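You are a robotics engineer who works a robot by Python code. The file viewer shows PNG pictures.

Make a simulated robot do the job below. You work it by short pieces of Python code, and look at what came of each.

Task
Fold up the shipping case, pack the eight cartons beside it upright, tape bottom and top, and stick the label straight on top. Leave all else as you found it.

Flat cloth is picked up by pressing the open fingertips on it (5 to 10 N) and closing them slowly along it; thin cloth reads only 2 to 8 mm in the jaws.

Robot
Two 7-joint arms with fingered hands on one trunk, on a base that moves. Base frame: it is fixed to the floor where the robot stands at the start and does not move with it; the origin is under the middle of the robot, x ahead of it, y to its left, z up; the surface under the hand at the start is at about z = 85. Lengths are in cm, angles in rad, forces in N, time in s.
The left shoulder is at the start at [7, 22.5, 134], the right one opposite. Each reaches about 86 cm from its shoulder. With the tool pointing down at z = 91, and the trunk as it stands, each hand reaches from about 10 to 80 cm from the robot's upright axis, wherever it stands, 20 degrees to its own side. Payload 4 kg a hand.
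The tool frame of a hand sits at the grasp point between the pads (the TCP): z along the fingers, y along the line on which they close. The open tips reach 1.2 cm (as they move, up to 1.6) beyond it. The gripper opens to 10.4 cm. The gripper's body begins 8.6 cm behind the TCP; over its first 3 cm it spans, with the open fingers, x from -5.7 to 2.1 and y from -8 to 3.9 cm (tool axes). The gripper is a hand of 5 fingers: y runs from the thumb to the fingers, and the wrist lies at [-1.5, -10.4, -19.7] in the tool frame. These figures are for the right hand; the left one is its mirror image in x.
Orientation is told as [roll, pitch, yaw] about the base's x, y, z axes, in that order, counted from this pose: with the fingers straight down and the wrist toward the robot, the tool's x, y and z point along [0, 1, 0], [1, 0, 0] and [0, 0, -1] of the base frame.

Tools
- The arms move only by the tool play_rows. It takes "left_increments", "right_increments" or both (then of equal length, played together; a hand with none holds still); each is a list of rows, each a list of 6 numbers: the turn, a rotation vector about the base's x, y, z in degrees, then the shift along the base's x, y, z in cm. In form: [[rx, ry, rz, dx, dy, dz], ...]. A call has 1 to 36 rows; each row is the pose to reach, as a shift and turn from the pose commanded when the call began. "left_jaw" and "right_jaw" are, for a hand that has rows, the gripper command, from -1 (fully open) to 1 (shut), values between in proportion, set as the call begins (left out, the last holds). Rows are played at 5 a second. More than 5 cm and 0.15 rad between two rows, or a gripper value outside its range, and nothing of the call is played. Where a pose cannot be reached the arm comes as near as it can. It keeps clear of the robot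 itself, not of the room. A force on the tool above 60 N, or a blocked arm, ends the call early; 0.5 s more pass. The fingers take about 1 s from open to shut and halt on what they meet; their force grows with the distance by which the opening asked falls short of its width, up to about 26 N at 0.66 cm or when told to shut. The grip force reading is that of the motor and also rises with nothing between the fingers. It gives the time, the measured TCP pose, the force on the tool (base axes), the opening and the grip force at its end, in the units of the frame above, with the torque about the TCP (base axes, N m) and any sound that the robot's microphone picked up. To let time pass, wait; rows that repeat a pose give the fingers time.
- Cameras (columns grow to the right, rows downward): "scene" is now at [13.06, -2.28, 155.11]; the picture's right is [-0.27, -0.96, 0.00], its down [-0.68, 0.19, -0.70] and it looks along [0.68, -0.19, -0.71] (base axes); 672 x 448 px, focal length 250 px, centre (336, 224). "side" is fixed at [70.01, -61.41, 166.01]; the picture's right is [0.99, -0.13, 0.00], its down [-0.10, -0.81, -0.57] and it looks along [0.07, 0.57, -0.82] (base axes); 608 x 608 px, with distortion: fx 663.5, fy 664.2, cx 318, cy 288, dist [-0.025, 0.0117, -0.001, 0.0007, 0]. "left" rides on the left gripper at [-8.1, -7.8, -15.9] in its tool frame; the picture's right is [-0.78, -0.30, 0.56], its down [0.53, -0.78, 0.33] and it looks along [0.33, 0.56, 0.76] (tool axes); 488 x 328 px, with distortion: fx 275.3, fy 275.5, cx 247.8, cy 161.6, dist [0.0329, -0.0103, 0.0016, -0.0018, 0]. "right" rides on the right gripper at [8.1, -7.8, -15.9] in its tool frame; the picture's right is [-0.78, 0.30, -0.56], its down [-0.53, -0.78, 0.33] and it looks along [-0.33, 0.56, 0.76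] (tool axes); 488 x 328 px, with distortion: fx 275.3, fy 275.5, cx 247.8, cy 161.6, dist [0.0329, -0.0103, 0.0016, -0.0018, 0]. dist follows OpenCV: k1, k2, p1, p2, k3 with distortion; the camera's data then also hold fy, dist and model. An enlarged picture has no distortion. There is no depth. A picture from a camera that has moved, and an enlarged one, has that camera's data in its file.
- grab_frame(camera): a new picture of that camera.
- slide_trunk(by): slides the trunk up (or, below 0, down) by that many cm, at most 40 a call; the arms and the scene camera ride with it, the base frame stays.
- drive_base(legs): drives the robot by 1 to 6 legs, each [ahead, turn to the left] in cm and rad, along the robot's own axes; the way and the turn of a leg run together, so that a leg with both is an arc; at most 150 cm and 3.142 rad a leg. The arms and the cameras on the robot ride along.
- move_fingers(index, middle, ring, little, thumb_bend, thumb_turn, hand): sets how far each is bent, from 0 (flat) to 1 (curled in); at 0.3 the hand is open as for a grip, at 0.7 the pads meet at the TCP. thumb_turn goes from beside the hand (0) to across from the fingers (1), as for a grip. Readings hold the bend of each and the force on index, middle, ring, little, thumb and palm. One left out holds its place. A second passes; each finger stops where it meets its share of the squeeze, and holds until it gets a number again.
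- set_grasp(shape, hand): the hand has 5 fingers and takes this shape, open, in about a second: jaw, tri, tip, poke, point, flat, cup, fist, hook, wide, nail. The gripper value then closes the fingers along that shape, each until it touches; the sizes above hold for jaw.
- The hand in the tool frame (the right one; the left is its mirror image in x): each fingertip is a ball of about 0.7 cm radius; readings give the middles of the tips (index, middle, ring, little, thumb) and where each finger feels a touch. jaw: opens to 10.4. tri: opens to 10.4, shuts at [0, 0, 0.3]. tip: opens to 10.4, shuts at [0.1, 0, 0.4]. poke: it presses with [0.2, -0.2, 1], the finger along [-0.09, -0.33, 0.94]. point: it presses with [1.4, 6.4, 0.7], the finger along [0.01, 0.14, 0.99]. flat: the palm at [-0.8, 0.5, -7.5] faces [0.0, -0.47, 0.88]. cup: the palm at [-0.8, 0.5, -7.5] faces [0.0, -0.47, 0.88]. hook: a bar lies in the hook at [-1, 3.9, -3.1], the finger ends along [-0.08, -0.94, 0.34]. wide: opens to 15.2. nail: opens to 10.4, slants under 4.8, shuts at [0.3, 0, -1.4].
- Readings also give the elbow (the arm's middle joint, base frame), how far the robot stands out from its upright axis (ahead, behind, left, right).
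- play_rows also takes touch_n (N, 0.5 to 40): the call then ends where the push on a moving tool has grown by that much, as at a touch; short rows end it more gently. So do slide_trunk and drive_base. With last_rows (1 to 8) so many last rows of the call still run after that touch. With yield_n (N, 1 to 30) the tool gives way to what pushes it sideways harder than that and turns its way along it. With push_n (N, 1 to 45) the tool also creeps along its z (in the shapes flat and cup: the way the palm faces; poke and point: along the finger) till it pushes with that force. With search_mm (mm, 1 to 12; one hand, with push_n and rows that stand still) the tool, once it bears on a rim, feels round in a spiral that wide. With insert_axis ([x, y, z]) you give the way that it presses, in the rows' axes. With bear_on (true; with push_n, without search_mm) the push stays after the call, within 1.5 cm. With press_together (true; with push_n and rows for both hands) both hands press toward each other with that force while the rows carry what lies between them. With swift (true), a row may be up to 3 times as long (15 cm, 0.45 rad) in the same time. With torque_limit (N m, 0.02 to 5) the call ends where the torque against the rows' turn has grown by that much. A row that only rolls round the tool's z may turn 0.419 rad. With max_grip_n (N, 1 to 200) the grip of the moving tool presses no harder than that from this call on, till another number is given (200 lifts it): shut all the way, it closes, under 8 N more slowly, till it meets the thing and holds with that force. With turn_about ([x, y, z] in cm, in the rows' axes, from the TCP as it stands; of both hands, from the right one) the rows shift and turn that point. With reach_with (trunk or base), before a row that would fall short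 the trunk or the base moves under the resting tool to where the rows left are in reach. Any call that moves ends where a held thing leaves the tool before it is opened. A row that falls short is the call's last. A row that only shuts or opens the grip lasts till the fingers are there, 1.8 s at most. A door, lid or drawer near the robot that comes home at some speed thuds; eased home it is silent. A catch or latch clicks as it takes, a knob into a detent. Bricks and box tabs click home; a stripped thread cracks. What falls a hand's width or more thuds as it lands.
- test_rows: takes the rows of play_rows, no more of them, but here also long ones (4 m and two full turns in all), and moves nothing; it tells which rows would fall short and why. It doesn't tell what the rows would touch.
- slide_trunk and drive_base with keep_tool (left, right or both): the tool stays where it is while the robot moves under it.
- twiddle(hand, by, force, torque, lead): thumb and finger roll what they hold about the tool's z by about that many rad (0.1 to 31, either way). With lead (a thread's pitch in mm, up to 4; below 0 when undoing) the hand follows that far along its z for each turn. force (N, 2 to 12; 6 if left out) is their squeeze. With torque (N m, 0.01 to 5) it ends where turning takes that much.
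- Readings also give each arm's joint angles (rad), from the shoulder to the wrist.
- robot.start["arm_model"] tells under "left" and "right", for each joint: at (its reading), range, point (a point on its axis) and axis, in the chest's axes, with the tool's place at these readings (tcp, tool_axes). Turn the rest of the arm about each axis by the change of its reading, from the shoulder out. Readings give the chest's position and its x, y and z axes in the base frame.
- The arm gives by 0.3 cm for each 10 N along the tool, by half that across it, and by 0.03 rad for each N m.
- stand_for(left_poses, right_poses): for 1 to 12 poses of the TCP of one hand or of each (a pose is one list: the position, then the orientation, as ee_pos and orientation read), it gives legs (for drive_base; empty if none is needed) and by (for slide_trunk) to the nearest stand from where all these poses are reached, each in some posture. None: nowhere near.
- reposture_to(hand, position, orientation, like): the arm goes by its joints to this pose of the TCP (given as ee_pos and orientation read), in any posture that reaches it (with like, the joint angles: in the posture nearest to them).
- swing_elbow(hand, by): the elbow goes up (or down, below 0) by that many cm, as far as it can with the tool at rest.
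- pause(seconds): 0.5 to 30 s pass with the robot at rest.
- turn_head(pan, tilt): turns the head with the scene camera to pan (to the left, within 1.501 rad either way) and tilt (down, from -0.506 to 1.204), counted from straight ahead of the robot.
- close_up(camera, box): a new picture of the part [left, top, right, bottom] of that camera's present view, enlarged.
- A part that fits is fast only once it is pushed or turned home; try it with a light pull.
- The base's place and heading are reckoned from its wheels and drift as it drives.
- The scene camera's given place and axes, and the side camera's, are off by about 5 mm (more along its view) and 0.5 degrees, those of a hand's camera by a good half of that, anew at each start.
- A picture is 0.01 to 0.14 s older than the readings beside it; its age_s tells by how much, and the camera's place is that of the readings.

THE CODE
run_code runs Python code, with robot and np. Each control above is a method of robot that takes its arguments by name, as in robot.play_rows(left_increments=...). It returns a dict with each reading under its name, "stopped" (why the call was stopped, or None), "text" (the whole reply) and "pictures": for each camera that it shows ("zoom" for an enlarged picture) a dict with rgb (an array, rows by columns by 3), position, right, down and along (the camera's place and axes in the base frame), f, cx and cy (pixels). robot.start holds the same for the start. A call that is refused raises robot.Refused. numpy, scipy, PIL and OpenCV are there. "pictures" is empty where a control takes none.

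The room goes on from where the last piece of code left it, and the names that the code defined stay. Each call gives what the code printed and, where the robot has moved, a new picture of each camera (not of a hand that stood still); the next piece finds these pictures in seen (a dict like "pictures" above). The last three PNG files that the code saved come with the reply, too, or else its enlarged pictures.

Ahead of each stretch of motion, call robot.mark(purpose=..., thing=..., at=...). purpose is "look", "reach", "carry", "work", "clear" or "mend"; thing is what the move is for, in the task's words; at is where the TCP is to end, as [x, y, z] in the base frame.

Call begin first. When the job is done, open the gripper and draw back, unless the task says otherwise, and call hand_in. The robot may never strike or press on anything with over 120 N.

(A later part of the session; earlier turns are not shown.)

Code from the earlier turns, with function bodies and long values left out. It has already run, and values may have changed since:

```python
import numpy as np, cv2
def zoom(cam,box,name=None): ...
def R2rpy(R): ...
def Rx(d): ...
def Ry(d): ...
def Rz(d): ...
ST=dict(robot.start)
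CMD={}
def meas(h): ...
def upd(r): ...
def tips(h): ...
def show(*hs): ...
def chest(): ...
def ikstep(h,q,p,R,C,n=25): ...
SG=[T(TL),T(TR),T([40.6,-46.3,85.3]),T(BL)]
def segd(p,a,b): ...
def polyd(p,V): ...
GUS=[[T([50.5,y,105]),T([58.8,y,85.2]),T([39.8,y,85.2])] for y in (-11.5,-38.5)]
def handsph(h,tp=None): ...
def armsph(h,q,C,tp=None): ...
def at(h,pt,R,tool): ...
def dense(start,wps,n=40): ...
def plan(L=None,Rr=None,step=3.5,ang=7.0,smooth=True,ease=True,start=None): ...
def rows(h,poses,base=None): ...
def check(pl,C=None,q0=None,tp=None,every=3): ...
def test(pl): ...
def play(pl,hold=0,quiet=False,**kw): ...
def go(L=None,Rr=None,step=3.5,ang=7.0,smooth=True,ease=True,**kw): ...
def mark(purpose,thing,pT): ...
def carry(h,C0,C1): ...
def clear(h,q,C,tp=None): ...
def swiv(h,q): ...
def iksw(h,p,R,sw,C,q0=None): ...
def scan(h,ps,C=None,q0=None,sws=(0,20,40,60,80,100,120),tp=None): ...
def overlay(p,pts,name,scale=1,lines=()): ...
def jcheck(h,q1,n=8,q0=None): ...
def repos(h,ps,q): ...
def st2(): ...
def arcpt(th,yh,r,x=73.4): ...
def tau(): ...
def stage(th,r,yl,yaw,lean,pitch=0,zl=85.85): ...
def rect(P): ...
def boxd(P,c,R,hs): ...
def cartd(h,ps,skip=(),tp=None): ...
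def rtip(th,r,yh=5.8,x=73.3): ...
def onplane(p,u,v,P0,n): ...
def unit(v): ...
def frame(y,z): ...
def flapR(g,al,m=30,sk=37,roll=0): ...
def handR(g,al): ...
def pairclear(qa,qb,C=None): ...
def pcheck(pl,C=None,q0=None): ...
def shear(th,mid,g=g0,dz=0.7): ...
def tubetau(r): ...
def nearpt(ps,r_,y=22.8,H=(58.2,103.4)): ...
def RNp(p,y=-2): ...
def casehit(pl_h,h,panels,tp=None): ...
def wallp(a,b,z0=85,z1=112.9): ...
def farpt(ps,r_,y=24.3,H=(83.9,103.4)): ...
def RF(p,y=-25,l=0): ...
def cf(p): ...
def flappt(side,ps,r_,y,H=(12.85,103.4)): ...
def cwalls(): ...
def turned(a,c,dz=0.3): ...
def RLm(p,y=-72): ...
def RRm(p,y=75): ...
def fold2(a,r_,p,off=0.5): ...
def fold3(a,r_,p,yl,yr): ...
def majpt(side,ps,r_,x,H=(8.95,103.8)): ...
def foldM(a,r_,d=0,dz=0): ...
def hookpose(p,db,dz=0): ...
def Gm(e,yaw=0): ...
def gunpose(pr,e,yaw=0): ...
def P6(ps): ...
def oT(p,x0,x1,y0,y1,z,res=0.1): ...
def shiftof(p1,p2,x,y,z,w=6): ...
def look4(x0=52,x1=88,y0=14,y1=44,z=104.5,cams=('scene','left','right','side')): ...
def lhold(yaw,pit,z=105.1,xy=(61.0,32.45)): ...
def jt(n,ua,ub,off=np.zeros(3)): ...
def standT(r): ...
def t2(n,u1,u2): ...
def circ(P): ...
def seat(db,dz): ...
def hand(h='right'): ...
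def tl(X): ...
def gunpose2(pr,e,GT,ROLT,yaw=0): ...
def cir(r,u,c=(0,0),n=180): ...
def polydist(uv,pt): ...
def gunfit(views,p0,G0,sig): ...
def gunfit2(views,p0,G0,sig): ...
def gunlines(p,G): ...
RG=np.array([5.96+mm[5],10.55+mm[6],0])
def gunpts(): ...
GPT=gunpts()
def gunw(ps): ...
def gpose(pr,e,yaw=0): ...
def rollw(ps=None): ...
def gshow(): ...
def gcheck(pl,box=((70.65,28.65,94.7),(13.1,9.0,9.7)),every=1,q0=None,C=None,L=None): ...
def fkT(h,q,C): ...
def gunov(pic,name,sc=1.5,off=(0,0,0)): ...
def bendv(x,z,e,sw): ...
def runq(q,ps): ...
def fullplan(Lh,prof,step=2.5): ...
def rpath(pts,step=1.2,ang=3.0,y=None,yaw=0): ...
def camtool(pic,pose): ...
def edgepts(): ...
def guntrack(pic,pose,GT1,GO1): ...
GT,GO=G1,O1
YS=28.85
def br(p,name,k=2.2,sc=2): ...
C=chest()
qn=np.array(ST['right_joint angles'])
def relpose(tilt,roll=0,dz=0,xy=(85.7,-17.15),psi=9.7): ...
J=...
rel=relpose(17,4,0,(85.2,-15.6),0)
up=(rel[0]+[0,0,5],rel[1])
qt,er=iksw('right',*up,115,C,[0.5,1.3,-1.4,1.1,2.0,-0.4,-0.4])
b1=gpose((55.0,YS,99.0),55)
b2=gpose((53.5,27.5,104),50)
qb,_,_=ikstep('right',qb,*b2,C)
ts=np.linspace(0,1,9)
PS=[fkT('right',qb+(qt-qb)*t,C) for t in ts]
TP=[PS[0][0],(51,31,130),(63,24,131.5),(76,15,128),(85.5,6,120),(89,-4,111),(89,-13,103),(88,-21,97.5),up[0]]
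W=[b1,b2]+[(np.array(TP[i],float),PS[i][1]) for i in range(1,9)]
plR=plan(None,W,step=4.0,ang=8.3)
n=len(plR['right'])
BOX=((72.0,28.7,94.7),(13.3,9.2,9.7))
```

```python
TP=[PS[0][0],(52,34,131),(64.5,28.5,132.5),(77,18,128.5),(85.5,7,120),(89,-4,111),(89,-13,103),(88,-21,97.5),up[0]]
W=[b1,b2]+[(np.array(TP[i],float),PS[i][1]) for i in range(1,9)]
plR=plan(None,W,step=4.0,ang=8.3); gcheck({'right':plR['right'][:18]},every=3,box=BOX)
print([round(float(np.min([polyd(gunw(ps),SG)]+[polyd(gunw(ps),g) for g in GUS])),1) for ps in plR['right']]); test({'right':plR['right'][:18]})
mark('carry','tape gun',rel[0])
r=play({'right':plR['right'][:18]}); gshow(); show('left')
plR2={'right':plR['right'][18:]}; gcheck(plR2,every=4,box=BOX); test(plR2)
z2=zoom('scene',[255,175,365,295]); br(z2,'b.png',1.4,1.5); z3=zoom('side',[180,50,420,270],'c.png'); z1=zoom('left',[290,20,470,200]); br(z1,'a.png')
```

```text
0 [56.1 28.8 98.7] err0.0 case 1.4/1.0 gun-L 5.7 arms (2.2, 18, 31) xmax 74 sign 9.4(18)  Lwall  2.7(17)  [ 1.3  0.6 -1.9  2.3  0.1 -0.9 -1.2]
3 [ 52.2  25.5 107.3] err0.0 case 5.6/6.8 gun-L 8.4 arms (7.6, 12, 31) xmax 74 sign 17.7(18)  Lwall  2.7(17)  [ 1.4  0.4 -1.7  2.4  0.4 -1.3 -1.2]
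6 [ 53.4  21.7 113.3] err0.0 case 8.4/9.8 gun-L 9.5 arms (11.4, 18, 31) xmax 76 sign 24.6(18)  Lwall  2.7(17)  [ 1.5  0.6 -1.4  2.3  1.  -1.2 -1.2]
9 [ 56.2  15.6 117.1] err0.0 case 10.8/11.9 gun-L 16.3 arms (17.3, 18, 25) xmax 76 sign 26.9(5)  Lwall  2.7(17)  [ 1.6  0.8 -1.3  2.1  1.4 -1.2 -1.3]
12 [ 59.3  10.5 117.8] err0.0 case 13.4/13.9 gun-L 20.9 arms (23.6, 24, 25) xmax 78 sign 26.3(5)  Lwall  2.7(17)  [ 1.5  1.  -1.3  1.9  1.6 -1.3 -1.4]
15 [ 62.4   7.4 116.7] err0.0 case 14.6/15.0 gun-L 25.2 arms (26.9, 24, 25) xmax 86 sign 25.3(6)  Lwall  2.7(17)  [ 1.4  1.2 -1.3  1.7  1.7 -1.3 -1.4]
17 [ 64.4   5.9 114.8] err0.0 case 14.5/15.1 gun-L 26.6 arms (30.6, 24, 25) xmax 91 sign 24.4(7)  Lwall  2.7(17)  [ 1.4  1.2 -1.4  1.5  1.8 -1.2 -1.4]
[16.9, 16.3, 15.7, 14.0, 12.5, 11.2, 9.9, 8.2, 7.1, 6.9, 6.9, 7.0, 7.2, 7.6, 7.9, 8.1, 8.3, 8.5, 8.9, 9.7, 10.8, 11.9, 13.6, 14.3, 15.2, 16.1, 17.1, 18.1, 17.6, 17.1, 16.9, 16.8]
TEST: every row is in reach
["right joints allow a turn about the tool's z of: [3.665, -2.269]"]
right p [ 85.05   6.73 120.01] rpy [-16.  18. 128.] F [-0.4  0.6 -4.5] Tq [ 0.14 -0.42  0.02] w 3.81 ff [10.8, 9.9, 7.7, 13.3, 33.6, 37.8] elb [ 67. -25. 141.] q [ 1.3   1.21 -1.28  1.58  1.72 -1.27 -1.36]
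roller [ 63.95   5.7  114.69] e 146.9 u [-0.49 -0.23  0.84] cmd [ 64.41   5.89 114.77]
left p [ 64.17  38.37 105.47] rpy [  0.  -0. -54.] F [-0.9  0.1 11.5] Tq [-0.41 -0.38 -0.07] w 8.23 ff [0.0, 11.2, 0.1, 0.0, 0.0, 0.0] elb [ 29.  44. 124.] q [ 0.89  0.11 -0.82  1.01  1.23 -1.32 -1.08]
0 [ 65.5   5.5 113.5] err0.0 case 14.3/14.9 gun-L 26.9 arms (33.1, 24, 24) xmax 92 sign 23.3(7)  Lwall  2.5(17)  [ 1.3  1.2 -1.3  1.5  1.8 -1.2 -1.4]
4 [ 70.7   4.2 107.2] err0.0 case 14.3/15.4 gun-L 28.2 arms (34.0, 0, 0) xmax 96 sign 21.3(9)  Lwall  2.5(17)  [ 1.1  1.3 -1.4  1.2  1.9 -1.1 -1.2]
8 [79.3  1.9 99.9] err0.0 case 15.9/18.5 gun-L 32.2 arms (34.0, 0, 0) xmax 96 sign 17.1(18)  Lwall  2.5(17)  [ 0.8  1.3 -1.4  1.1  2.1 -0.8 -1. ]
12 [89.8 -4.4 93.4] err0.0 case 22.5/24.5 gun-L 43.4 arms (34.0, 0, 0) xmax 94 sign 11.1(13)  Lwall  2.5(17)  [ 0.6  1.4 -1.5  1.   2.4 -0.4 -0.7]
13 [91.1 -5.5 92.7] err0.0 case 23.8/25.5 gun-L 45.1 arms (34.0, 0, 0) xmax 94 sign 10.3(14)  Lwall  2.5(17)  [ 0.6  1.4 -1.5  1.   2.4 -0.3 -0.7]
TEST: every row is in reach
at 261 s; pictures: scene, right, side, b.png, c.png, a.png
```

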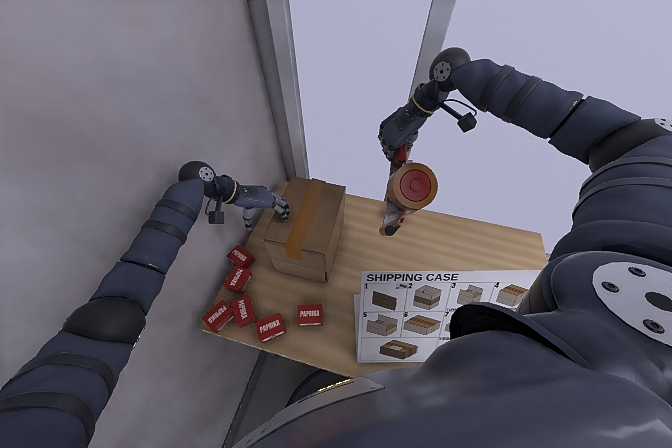

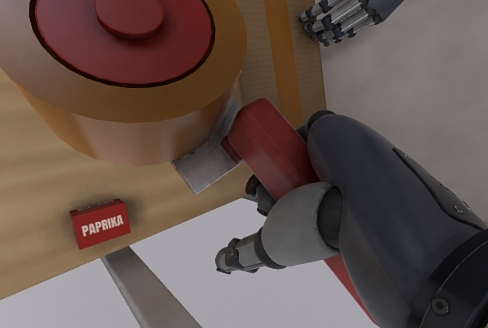

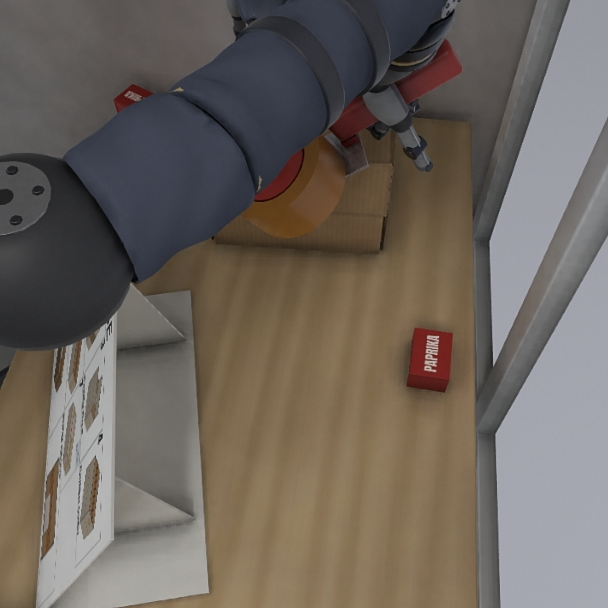

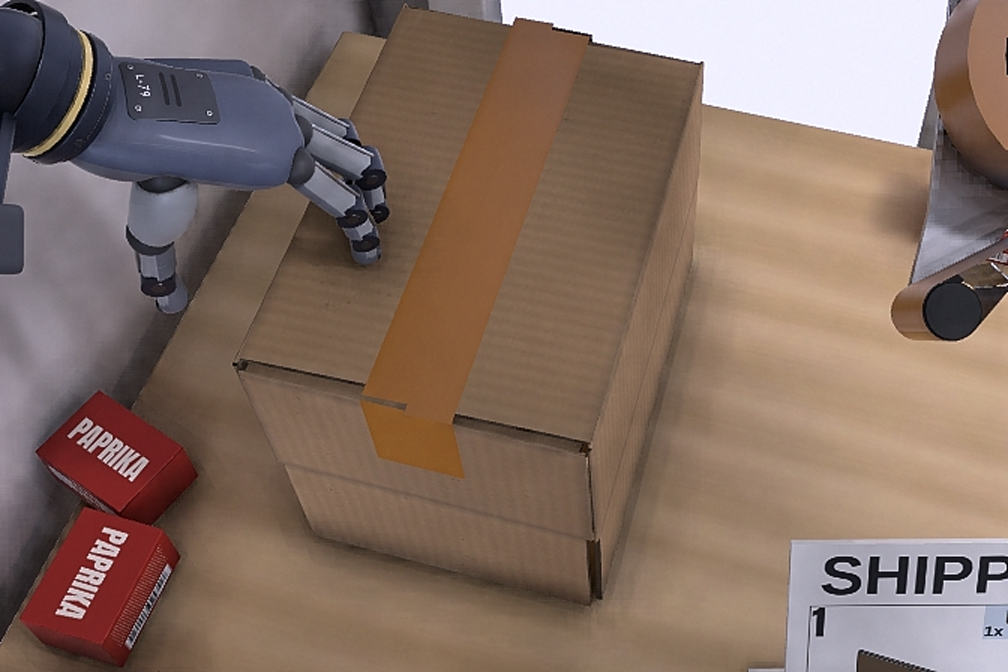

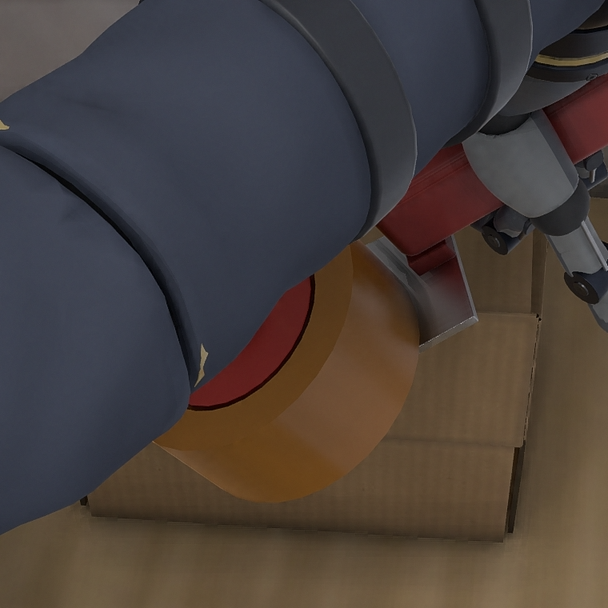

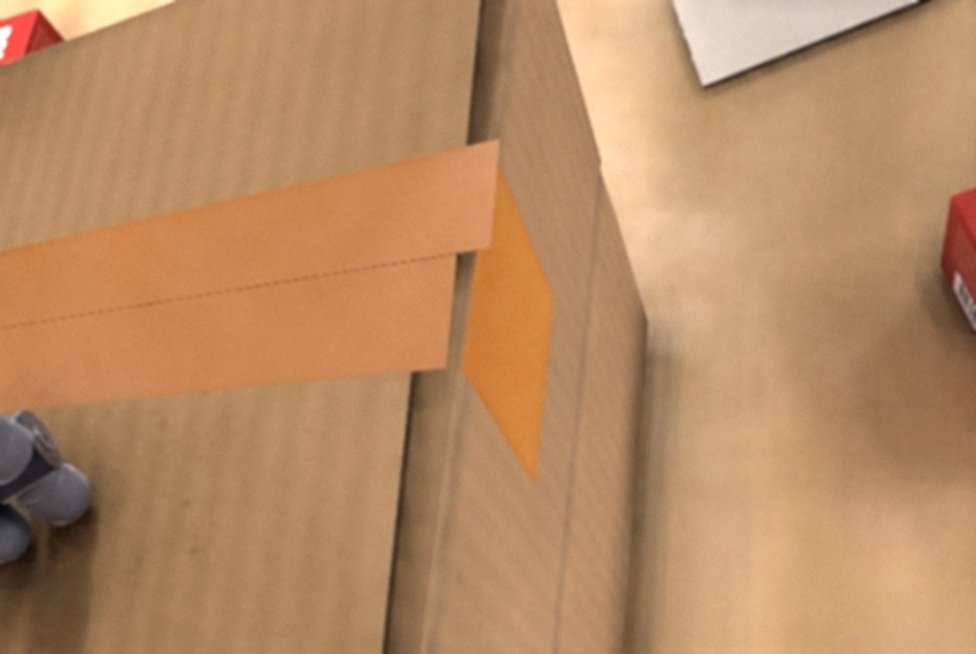

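```python
zh=robot.grab_frame(camera='right')['pictures']['right']; GT,GO=guntrack(zh,meas('right'),GT,GO); ROLT=GO+GT@RG
rel=relpose(16.5,4,0,(85.2,-15.8),0); print(rel[0].round(1),(J@rel[1].T+rel[0])[:,2].round(1))
W=[plR['right'][21],plR['right'][25],plR['right'][28],(rel[0]+[0,0.3,3.5],rel[1]),(rel[0]+[0,0,1.0],rel[1])]
pl=plan(None,W,step=3.8,ang=8.3); gcheck(pl,every=4,box=BOX); print([round(float(boxd(gunw(ps),np.array([92.7,2,87]),Rz(87),np.array([3.6,2.6,2])).min()),1) for ps in pl['right']])
r=play(pl,hold=1); gshow()
r=go(None,[(rel[0]+[0,0,-0.8],rel[1])],step=0.3,ease=False,touch_n=2.0); gshow(); print((J@meas('right')[1].T+meas('right')[0])[:,2].round(1))
z2=zoom('scene',[385,165,535,275],'b.png')
```

```text
n 136 rms 0.83 rot(b,f,u) deg [ 1.44 -0.96 -1.42] shift [-0.06 -0.04  0.13] roller moved (b,f,u) [ 0.46 -0.14  0.72]
[ 86.9 -26.9  87.4] [85.9 85.9 86.2 87.5 85.8 85.7 87.3 88.5]
0 [ 65.1   5.7 113.8] err0.0 case 14.2/14.9 gun-L 26.8 arms (31.9, 24, 25) xmax 92 sign 23.5(7)  Lwall  2.5(17)  [ 1.3  1.2 -1.3  1.5  1.7 -1.3 -1.4]
4 [ 69.6   4.2 108.6] err0.0 case 14.3/15.3 gun-L 28.3 arms (34.0, 0, 0) xmax 96 sign 22.0(7)  Lwall  2.5(17)  [ 1.1  1.3 -1.3  1.3  1.9 -1.1 -1.3]
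8 [ 76.9   2.8 101.3] err0.0 case 15.1/17.5 gun-L 30.5 arms (34.0, 0, 0) xmax 96 sign 18.2(18)  Lwall  2.5(17)  [ 0.9  1.3 -1.4  1.1  2.1 -0.9 -1.1]
12 [86.5 -2.3 94.9] err0.0 case 20.0/22.7 gun-L 39.7 arms (34.0, 0, 0) xmax 95 sign 12.9(13)  Lwall  2.5(17)  [ 0.7  1.4 -1.5  1.   2.3 -0.5 -0.9]
15 [91.1 -5.6 88.7] err0.0 case 24.0/25.7 gun-L 46.3 arms (34.0, 0, 0) xmax 94 sign 7.4(13)  Lwall  2.5(17)  [ 0.5  1.2 -1.4  0.8  2.6 -0.4 -0.9]
[29.6, 28.3, 27.1, 25.1, 23.1, 20.8, 18.5, 16.4, 14.6, 12.3, 9.8, 6.9, 4.2, 2.7, 3.1, 2.9]
["right joints allow a turn about the tool's z of: [0.0, -0.349]"]
right p [ 86.85 -26.75  88.57] rpy [ 0. 13. 28.] F [ 0.4 -0.1 -4.2] Tq [-0.43 -0.04  0.04] w 3.81 ff [10.6, 10.0, 7.6, 12.8, 31.0, 37.3] elb [ 61. -30. 133.] q [ 0.48  1.26 -1.42  0.85  2.57 -0.38 -0.91]
roller [90.93 -5.51 88.86] e 91.1 u [-0.07  0.28  0.96] cmd [91.11 -5.65 88.73]
STOPPED: stopped in row 7 (right hand): the force on the tool changed by as much as was asked; the commanded pose now lies on the row's line, as far along as the tool got
["right joints allow a turn about the tool's z of: [0.0, -0.349]", "stopped in row 7 (right hand): the force on the tool changed by as much as was asked; the commanded pose now lies on the row's line, as far along as the tool got"]
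right p [ 86.76 -26.64  87.24] rpy [ 1. 12. 28.] F [-0.1 -0.  -2.8] Tq [-0.18 -0.11  0.01] w 3.81 ff [9.7, 10.0, 7.6, 12.9, 31.5, 36.0] elb [ 61. -29. 131.] q [ 0.35  1.2  -1.21  0.78  2.5  -0.42 -0.94]
roller [90.83 -5.4  87.8 ] e 91.2 u [-0.07  0.27  0.96] cmd [90.83 -5.4  87.8 ]
[85.7 85.7 86.  87.3 85.7 85.6 87.2 88.3]
at 267 s; pictures: scene, right, side, b.png
```

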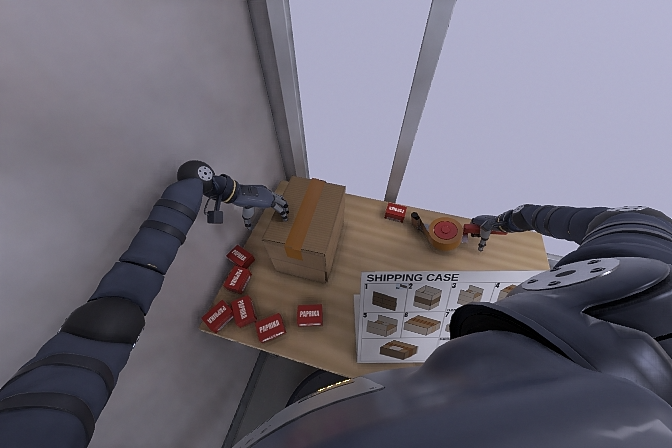

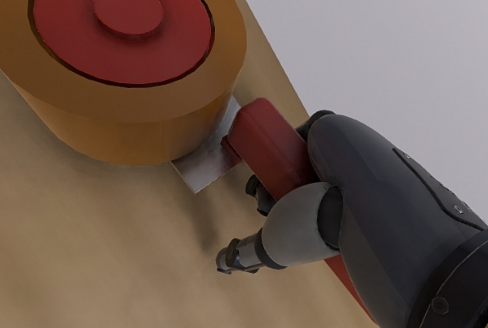

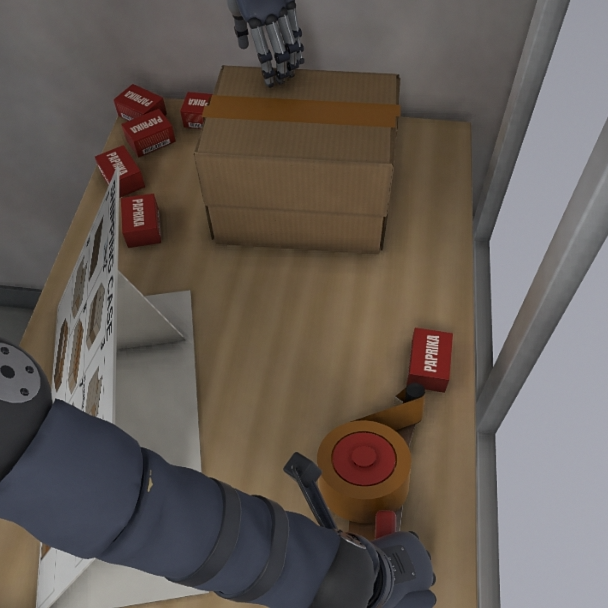

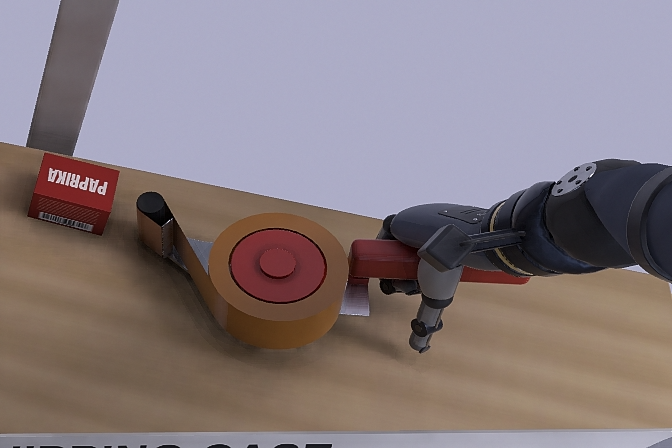

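```python
import inspect, time
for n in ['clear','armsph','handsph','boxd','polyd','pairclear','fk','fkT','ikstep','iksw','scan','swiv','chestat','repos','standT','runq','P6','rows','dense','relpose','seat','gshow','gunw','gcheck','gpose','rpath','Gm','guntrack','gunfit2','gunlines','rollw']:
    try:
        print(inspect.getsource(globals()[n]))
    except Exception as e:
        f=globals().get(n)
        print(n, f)
show()
hand('right')
ps={c:robot.grab_frame(camera=c)['pictures'][c] for c in ('scene','side','right')}
br(ps['scene'],'a.png',1.2,2); br(ps['side'],'b.png',1.0,2); br(ps['right'],'c.png',1.3,2)
```

```text
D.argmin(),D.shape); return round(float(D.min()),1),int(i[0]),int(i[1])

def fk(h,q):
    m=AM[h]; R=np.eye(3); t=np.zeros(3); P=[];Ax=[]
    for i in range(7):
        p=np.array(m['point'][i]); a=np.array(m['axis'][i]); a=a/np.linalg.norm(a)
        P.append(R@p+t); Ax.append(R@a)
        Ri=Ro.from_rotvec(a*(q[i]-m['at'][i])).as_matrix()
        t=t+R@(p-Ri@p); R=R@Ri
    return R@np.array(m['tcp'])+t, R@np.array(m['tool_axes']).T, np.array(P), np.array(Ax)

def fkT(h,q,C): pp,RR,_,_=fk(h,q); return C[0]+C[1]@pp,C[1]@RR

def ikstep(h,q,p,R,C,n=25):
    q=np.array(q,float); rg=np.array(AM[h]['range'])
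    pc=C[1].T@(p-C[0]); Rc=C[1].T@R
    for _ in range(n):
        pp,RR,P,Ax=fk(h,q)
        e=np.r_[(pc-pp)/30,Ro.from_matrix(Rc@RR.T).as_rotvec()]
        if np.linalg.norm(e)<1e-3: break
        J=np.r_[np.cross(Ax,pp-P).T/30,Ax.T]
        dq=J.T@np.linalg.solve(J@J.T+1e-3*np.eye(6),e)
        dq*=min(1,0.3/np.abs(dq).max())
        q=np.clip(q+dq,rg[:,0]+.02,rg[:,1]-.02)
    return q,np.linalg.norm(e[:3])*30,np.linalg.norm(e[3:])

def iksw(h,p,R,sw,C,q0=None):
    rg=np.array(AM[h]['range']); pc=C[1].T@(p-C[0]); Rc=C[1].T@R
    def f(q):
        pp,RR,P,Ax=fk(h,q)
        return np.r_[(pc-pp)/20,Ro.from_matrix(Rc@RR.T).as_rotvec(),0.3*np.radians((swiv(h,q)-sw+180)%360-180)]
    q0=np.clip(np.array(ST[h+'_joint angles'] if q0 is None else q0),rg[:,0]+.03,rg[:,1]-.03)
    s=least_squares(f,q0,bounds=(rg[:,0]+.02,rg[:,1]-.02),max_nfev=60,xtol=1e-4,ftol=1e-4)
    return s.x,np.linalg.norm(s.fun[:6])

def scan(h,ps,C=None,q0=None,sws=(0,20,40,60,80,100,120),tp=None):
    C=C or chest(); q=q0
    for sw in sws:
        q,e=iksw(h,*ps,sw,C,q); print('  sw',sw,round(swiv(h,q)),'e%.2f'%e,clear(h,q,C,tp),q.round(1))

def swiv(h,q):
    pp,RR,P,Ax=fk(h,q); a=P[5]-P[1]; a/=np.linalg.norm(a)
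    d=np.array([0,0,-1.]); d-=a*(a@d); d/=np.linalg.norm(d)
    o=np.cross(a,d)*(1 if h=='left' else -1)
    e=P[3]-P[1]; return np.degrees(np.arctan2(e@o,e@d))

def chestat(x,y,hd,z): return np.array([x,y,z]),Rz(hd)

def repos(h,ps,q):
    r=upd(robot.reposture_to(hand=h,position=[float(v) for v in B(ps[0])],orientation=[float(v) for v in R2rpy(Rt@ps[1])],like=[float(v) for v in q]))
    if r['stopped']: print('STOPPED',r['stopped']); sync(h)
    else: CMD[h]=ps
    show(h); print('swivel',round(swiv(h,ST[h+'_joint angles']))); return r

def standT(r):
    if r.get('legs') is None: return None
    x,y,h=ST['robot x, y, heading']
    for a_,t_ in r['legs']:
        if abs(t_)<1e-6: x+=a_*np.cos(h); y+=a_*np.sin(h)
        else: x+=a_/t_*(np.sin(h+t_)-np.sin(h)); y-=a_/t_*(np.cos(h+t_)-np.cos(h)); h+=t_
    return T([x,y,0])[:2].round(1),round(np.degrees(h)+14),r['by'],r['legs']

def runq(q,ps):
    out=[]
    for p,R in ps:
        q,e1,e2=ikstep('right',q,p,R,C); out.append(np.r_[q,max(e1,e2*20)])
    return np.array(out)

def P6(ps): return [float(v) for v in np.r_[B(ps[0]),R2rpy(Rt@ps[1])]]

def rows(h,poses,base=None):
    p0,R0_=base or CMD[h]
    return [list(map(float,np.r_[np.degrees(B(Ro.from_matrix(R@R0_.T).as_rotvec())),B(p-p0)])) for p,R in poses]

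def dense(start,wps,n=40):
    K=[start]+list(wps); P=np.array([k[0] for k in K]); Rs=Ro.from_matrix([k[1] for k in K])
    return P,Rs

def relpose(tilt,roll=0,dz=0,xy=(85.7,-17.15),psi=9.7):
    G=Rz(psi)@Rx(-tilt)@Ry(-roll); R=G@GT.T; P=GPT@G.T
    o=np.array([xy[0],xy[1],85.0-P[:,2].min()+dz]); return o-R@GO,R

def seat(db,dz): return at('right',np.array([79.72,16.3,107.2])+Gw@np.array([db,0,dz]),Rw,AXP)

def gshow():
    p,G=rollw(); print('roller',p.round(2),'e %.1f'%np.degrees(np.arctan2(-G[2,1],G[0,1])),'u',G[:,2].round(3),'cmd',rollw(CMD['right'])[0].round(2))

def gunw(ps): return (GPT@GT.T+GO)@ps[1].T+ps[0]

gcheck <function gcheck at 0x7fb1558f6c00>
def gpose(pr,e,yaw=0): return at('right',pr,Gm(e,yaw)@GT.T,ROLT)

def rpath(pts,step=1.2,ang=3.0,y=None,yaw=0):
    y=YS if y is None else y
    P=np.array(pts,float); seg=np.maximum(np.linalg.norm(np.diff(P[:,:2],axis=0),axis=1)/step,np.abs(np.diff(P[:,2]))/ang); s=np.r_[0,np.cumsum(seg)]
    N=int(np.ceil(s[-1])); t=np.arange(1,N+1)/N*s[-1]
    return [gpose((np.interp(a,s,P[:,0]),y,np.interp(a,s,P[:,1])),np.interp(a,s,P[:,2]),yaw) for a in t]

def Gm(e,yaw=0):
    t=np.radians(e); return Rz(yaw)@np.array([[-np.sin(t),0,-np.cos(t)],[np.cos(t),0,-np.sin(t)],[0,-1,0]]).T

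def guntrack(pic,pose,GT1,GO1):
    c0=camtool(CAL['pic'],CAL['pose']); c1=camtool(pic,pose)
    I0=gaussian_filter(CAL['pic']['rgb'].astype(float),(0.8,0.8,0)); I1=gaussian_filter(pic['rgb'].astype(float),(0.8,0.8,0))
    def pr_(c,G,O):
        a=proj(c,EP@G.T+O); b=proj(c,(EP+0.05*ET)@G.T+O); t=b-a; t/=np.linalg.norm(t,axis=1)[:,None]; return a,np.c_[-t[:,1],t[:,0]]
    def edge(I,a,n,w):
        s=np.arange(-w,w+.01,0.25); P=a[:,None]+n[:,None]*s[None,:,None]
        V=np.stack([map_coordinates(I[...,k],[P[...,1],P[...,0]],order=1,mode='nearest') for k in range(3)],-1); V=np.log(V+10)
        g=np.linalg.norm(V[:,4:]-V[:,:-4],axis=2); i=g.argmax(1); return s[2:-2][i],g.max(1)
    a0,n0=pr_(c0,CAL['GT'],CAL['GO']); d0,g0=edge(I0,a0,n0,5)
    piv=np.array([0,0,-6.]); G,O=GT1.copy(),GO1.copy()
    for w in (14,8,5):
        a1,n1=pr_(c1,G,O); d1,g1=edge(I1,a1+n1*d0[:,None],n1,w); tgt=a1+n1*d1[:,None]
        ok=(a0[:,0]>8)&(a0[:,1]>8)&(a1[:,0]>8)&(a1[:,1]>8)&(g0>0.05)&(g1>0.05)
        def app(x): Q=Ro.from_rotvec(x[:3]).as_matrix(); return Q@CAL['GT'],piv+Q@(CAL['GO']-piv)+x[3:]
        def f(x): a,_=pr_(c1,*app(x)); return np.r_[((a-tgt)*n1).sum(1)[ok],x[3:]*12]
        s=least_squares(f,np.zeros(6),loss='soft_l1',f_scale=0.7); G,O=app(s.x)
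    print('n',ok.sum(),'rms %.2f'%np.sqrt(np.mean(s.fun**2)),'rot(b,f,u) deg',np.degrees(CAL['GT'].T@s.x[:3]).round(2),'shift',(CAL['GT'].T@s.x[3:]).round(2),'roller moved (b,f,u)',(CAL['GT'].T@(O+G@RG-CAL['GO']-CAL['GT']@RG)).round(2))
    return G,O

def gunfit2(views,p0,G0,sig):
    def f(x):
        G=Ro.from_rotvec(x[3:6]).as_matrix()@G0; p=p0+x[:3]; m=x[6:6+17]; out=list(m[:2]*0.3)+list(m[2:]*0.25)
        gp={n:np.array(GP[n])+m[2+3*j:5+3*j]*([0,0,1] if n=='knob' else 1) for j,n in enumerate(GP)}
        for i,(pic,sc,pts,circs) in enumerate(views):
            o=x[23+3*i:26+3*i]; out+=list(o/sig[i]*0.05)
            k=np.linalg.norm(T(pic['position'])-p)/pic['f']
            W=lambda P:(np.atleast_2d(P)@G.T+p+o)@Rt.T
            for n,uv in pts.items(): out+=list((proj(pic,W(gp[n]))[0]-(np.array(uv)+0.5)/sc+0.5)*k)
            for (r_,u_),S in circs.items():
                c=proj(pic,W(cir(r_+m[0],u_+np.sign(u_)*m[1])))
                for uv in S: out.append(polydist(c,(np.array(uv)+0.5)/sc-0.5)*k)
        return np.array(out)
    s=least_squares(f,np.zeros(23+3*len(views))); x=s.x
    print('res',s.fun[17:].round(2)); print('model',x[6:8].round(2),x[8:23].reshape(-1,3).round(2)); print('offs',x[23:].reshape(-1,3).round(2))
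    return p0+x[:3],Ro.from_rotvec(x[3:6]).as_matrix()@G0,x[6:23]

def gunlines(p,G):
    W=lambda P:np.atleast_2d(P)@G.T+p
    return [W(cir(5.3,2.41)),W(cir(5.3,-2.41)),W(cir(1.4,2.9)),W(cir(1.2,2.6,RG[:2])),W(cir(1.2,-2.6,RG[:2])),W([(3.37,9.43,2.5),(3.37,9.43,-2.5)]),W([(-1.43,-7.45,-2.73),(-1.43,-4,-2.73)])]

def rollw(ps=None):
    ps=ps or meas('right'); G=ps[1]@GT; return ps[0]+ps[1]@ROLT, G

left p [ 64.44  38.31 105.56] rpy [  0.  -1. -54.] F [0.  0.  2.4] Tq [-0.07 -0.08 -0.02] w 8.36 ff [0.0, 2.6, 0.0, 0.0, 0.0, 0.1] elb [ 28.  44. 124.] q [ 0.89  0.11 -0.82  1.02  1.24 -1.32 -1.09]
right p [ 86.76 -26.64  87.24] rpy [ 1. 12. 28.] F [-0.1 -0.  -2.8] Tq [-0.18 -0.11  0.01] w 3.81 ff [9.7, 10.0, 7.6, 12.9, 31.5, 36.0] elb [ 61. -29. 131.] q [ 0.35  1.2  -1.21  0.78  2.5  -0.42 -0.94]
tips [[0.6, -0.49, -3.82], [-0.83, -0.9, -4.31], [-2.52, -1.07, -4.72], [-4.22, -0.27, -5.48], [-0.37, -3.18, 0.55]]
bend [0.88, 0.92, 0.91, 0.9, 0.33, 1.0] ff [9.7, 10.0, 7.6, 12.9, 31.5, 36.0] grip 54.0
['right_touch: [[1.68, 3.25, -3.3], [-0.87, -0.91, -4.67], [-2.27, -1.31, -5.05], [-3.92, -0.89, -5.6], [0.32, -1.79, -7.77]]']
at 267 s; pictures: a.png, b.png, c.png
```

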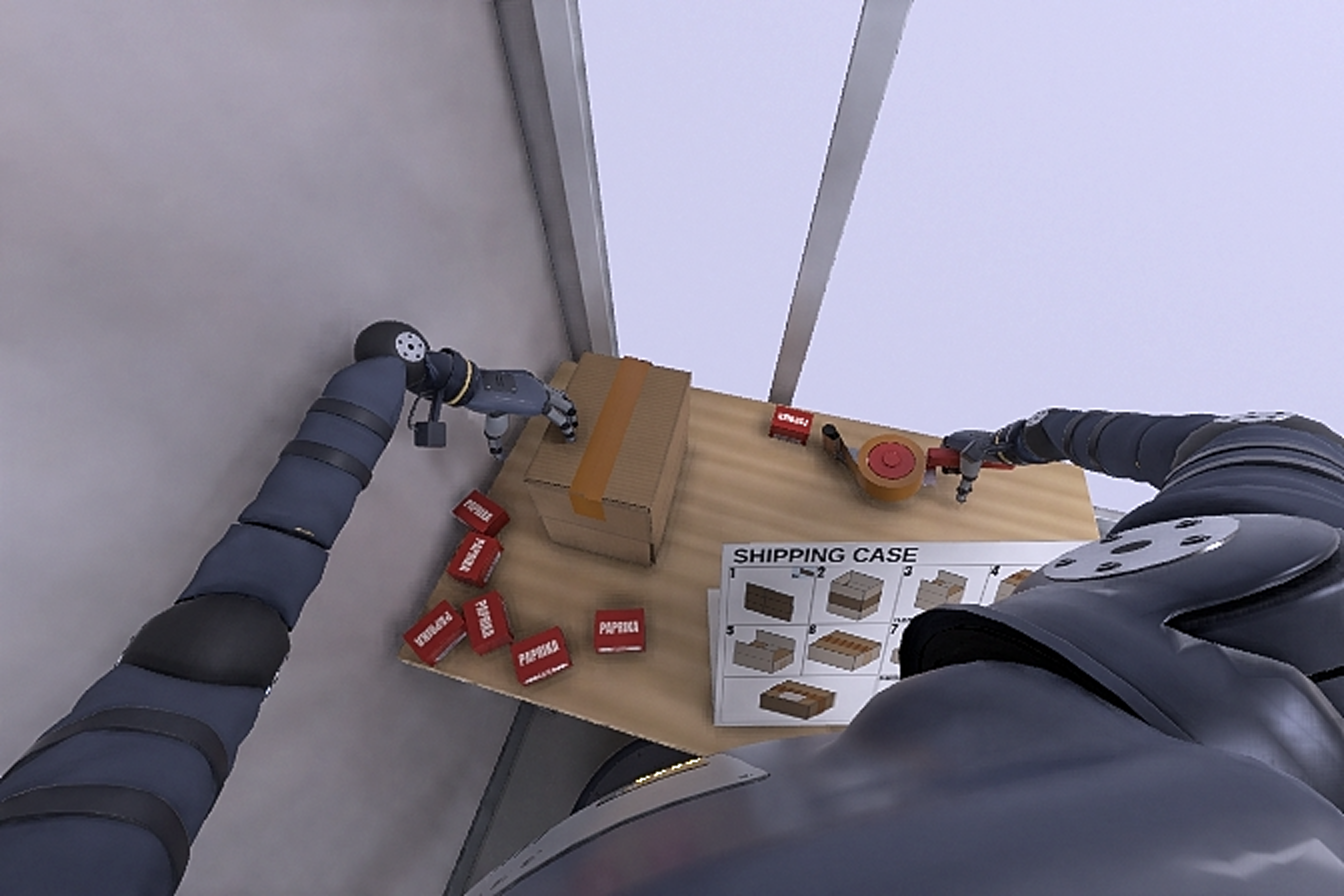

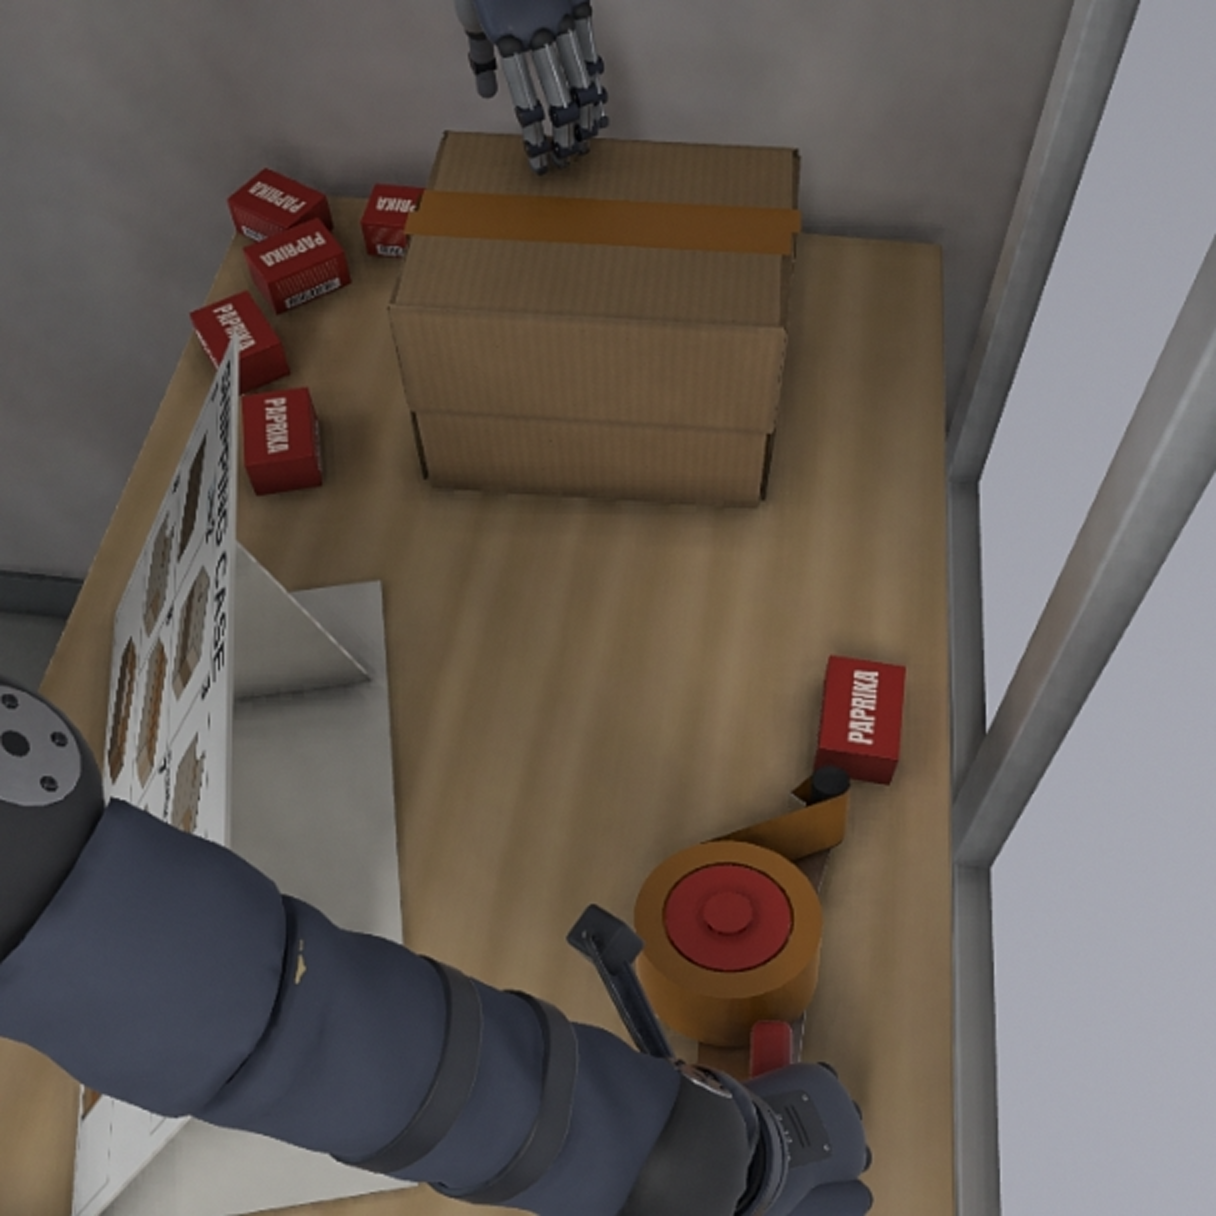

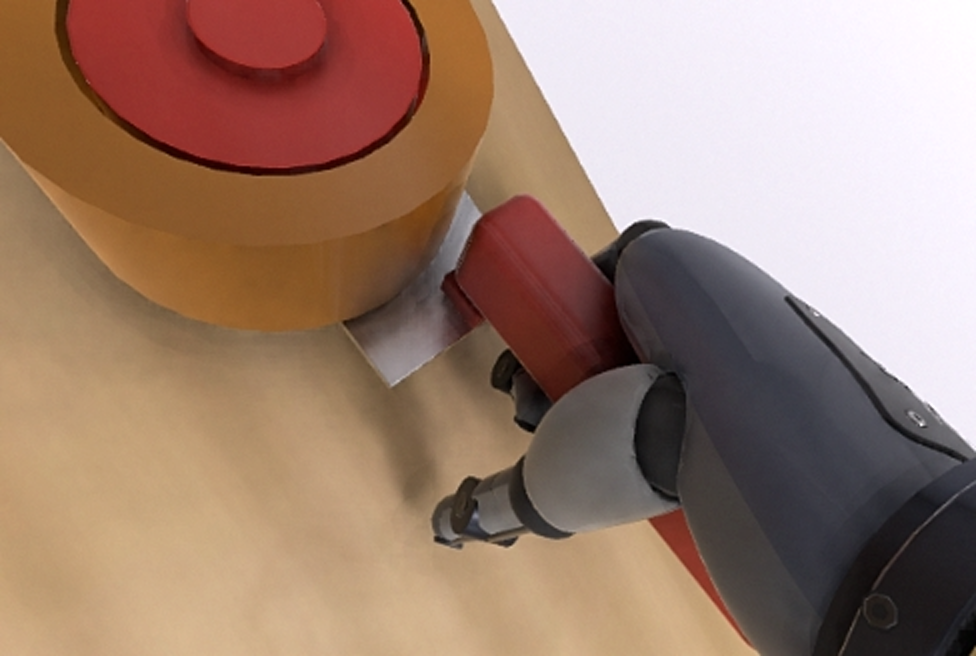

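```python
print(SG,GUS)
p,R=CMD['right']
mark('clear','tape gun',p+np.array([0,0,0.3]))
r=upd(robot.move_fingers(index=0.62,middle=0.62,ring=0.62,little=0.62,thumb_bend=0.3,hand='right'))
print(r['stopped']); show('right'); hand('right'); print(tips('right'))
print([l for l in r['text'].split('\n') if 'sound' in l.lower() or 'thud' in l])
ps={c:robot.grab_frame(camera=c)['pictures'][c] for c in ('scene','side','right')}
br(ps['right'],'c.png',1.3,2)
```

```text
[array([ 53.58,   9.15, 111.83]), array([ 64.89, -31.2 , 111.67]), array([ 50.59, -35.1 ,  85.3 ]), array([39.28,  5.28, 85.3 ])] [[array([ 51.78,   1.06, 105.  ]), array([59.84,  3.07, 85.2 ]), array([41.4 , -1.53, 85.2 ])], [array([ 58.31, -25.14, 105.  ]), array([ 66.37, -23.13,  85.2 ]), array([ 47.93, -27.73,  85.2 ])]]
None
right p [ 86.76 -26.66  87.2 ] rpy [ 1. 12. 28.] F [ 0.2 -0.6 -2. ] Tq [-0.05  0.01 -0.05] w 4.04 ff [1.5, 0.0, 0.0, 0.1, 0.1, 0.1] elb [ 61. -29. 131.] q [ 0.35  1.2  -1.23  0.79  2.48 -0.4  -0.91]
tips [[0.6, 0.14, -1.76], [-1.02, 0.62, -1.41], [-2.62, 0.6, -1.87], [-3.82, 0.83, -3.49], [0.25, -4.83, 0.51]]
bend [0.78, 0.75, 0.75, 0.77, 0.33, 0.96] ff [1.5, 0.0, 0.0, 0.1, 0.1, 0.1] grip 0.8
['right_touch: [[1.17, 2.6, -3.21], -, -, -, -]']
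[[ 86.94 -25.9   88.89]
 [ 88.04 -27.15  88.43]
 [ 88.86 -28.53  88.87]
 [ 89.93 -29.34  90.39]
 [ 82.37 -28.69  87.75]]
[]
at 268 s; pictures: scene, side, c.png
```

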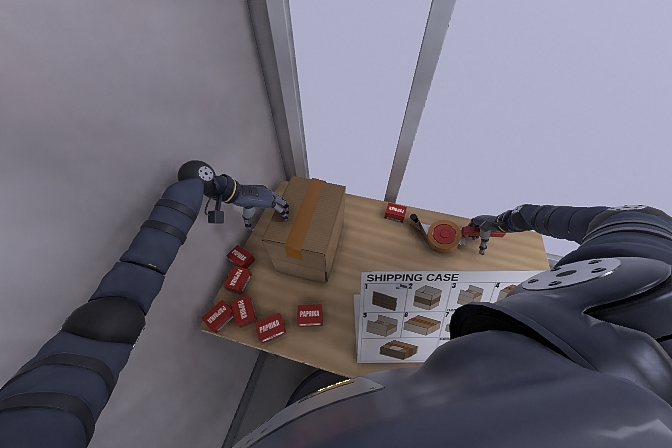

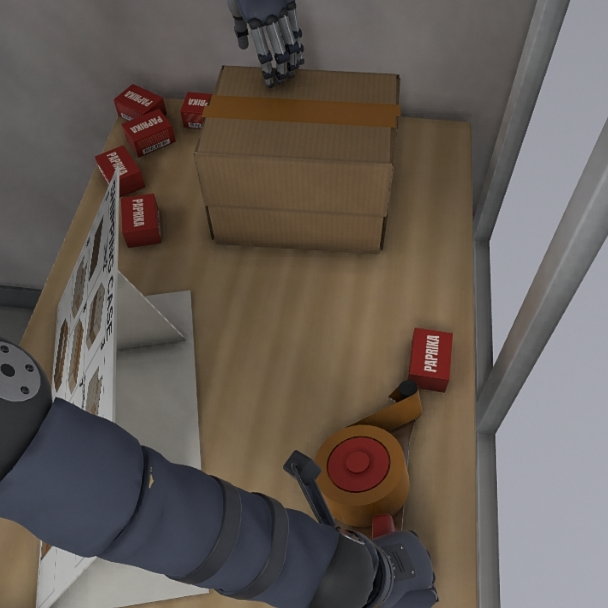

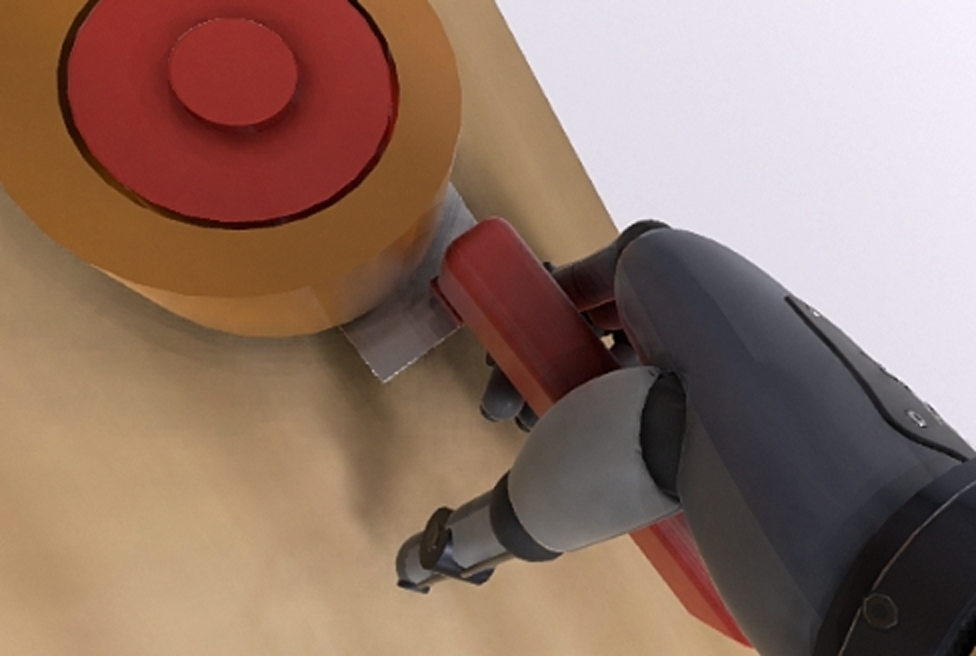

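```python
r=upd(robot.move_fingers(index=0.3,middle=0.3,ring=0.3,little=0.3,hand='right'))
print(r['stopped']); show('right'); hand('right'); print(tips('right'))
print([l for l in r['text'].split('\n') if 'sound' in l.lower() or 'thud' in l])
ps={c:robot.grab_frame(camera=c)['pictures'][c] for c in ('scene','side','right')}
br(ps['right'],'c.png',1.3,2)
```

```text
None
right p [ 86.78 -26.68  87.25] rpy [ 0. 12. 28.] F [-0.2  0.   0.2] Tq [0.02 0.01 0.02] w 7.99 ff [0.0, 0.0, 0.0, 0.0, 0.0, 0.1] elb [ 61. -29. 131.] q [ 0.35  1.2  -1.23  0.79  2.49 -0.4  -0.92]
tips [[0.53, 3.83, 0.02], [-1.11, 5.25, 0.27], [-2.7, 4.27, -0.17], [-3.79, 2.11, -2.06], [0.08, -5.66, 0.23]]
bend [0.48, 0.35, 0.43, 0.66, 0.33, 0.96] ff [0.0, 0.0, 0.0, 0.0, 0.0, 0.1] grip 0.2
[]
[[ 89.84 -24.46  86.41]
 [ 91.78 -25.29  85.85]
 [ 91.76 -27.1   86.48]
 [ 90.77 -28.88  88.78]
 [ 81.81 -29.21  88.24]]
[]
at 269 s; pictures: scene, right, side, c.png
```

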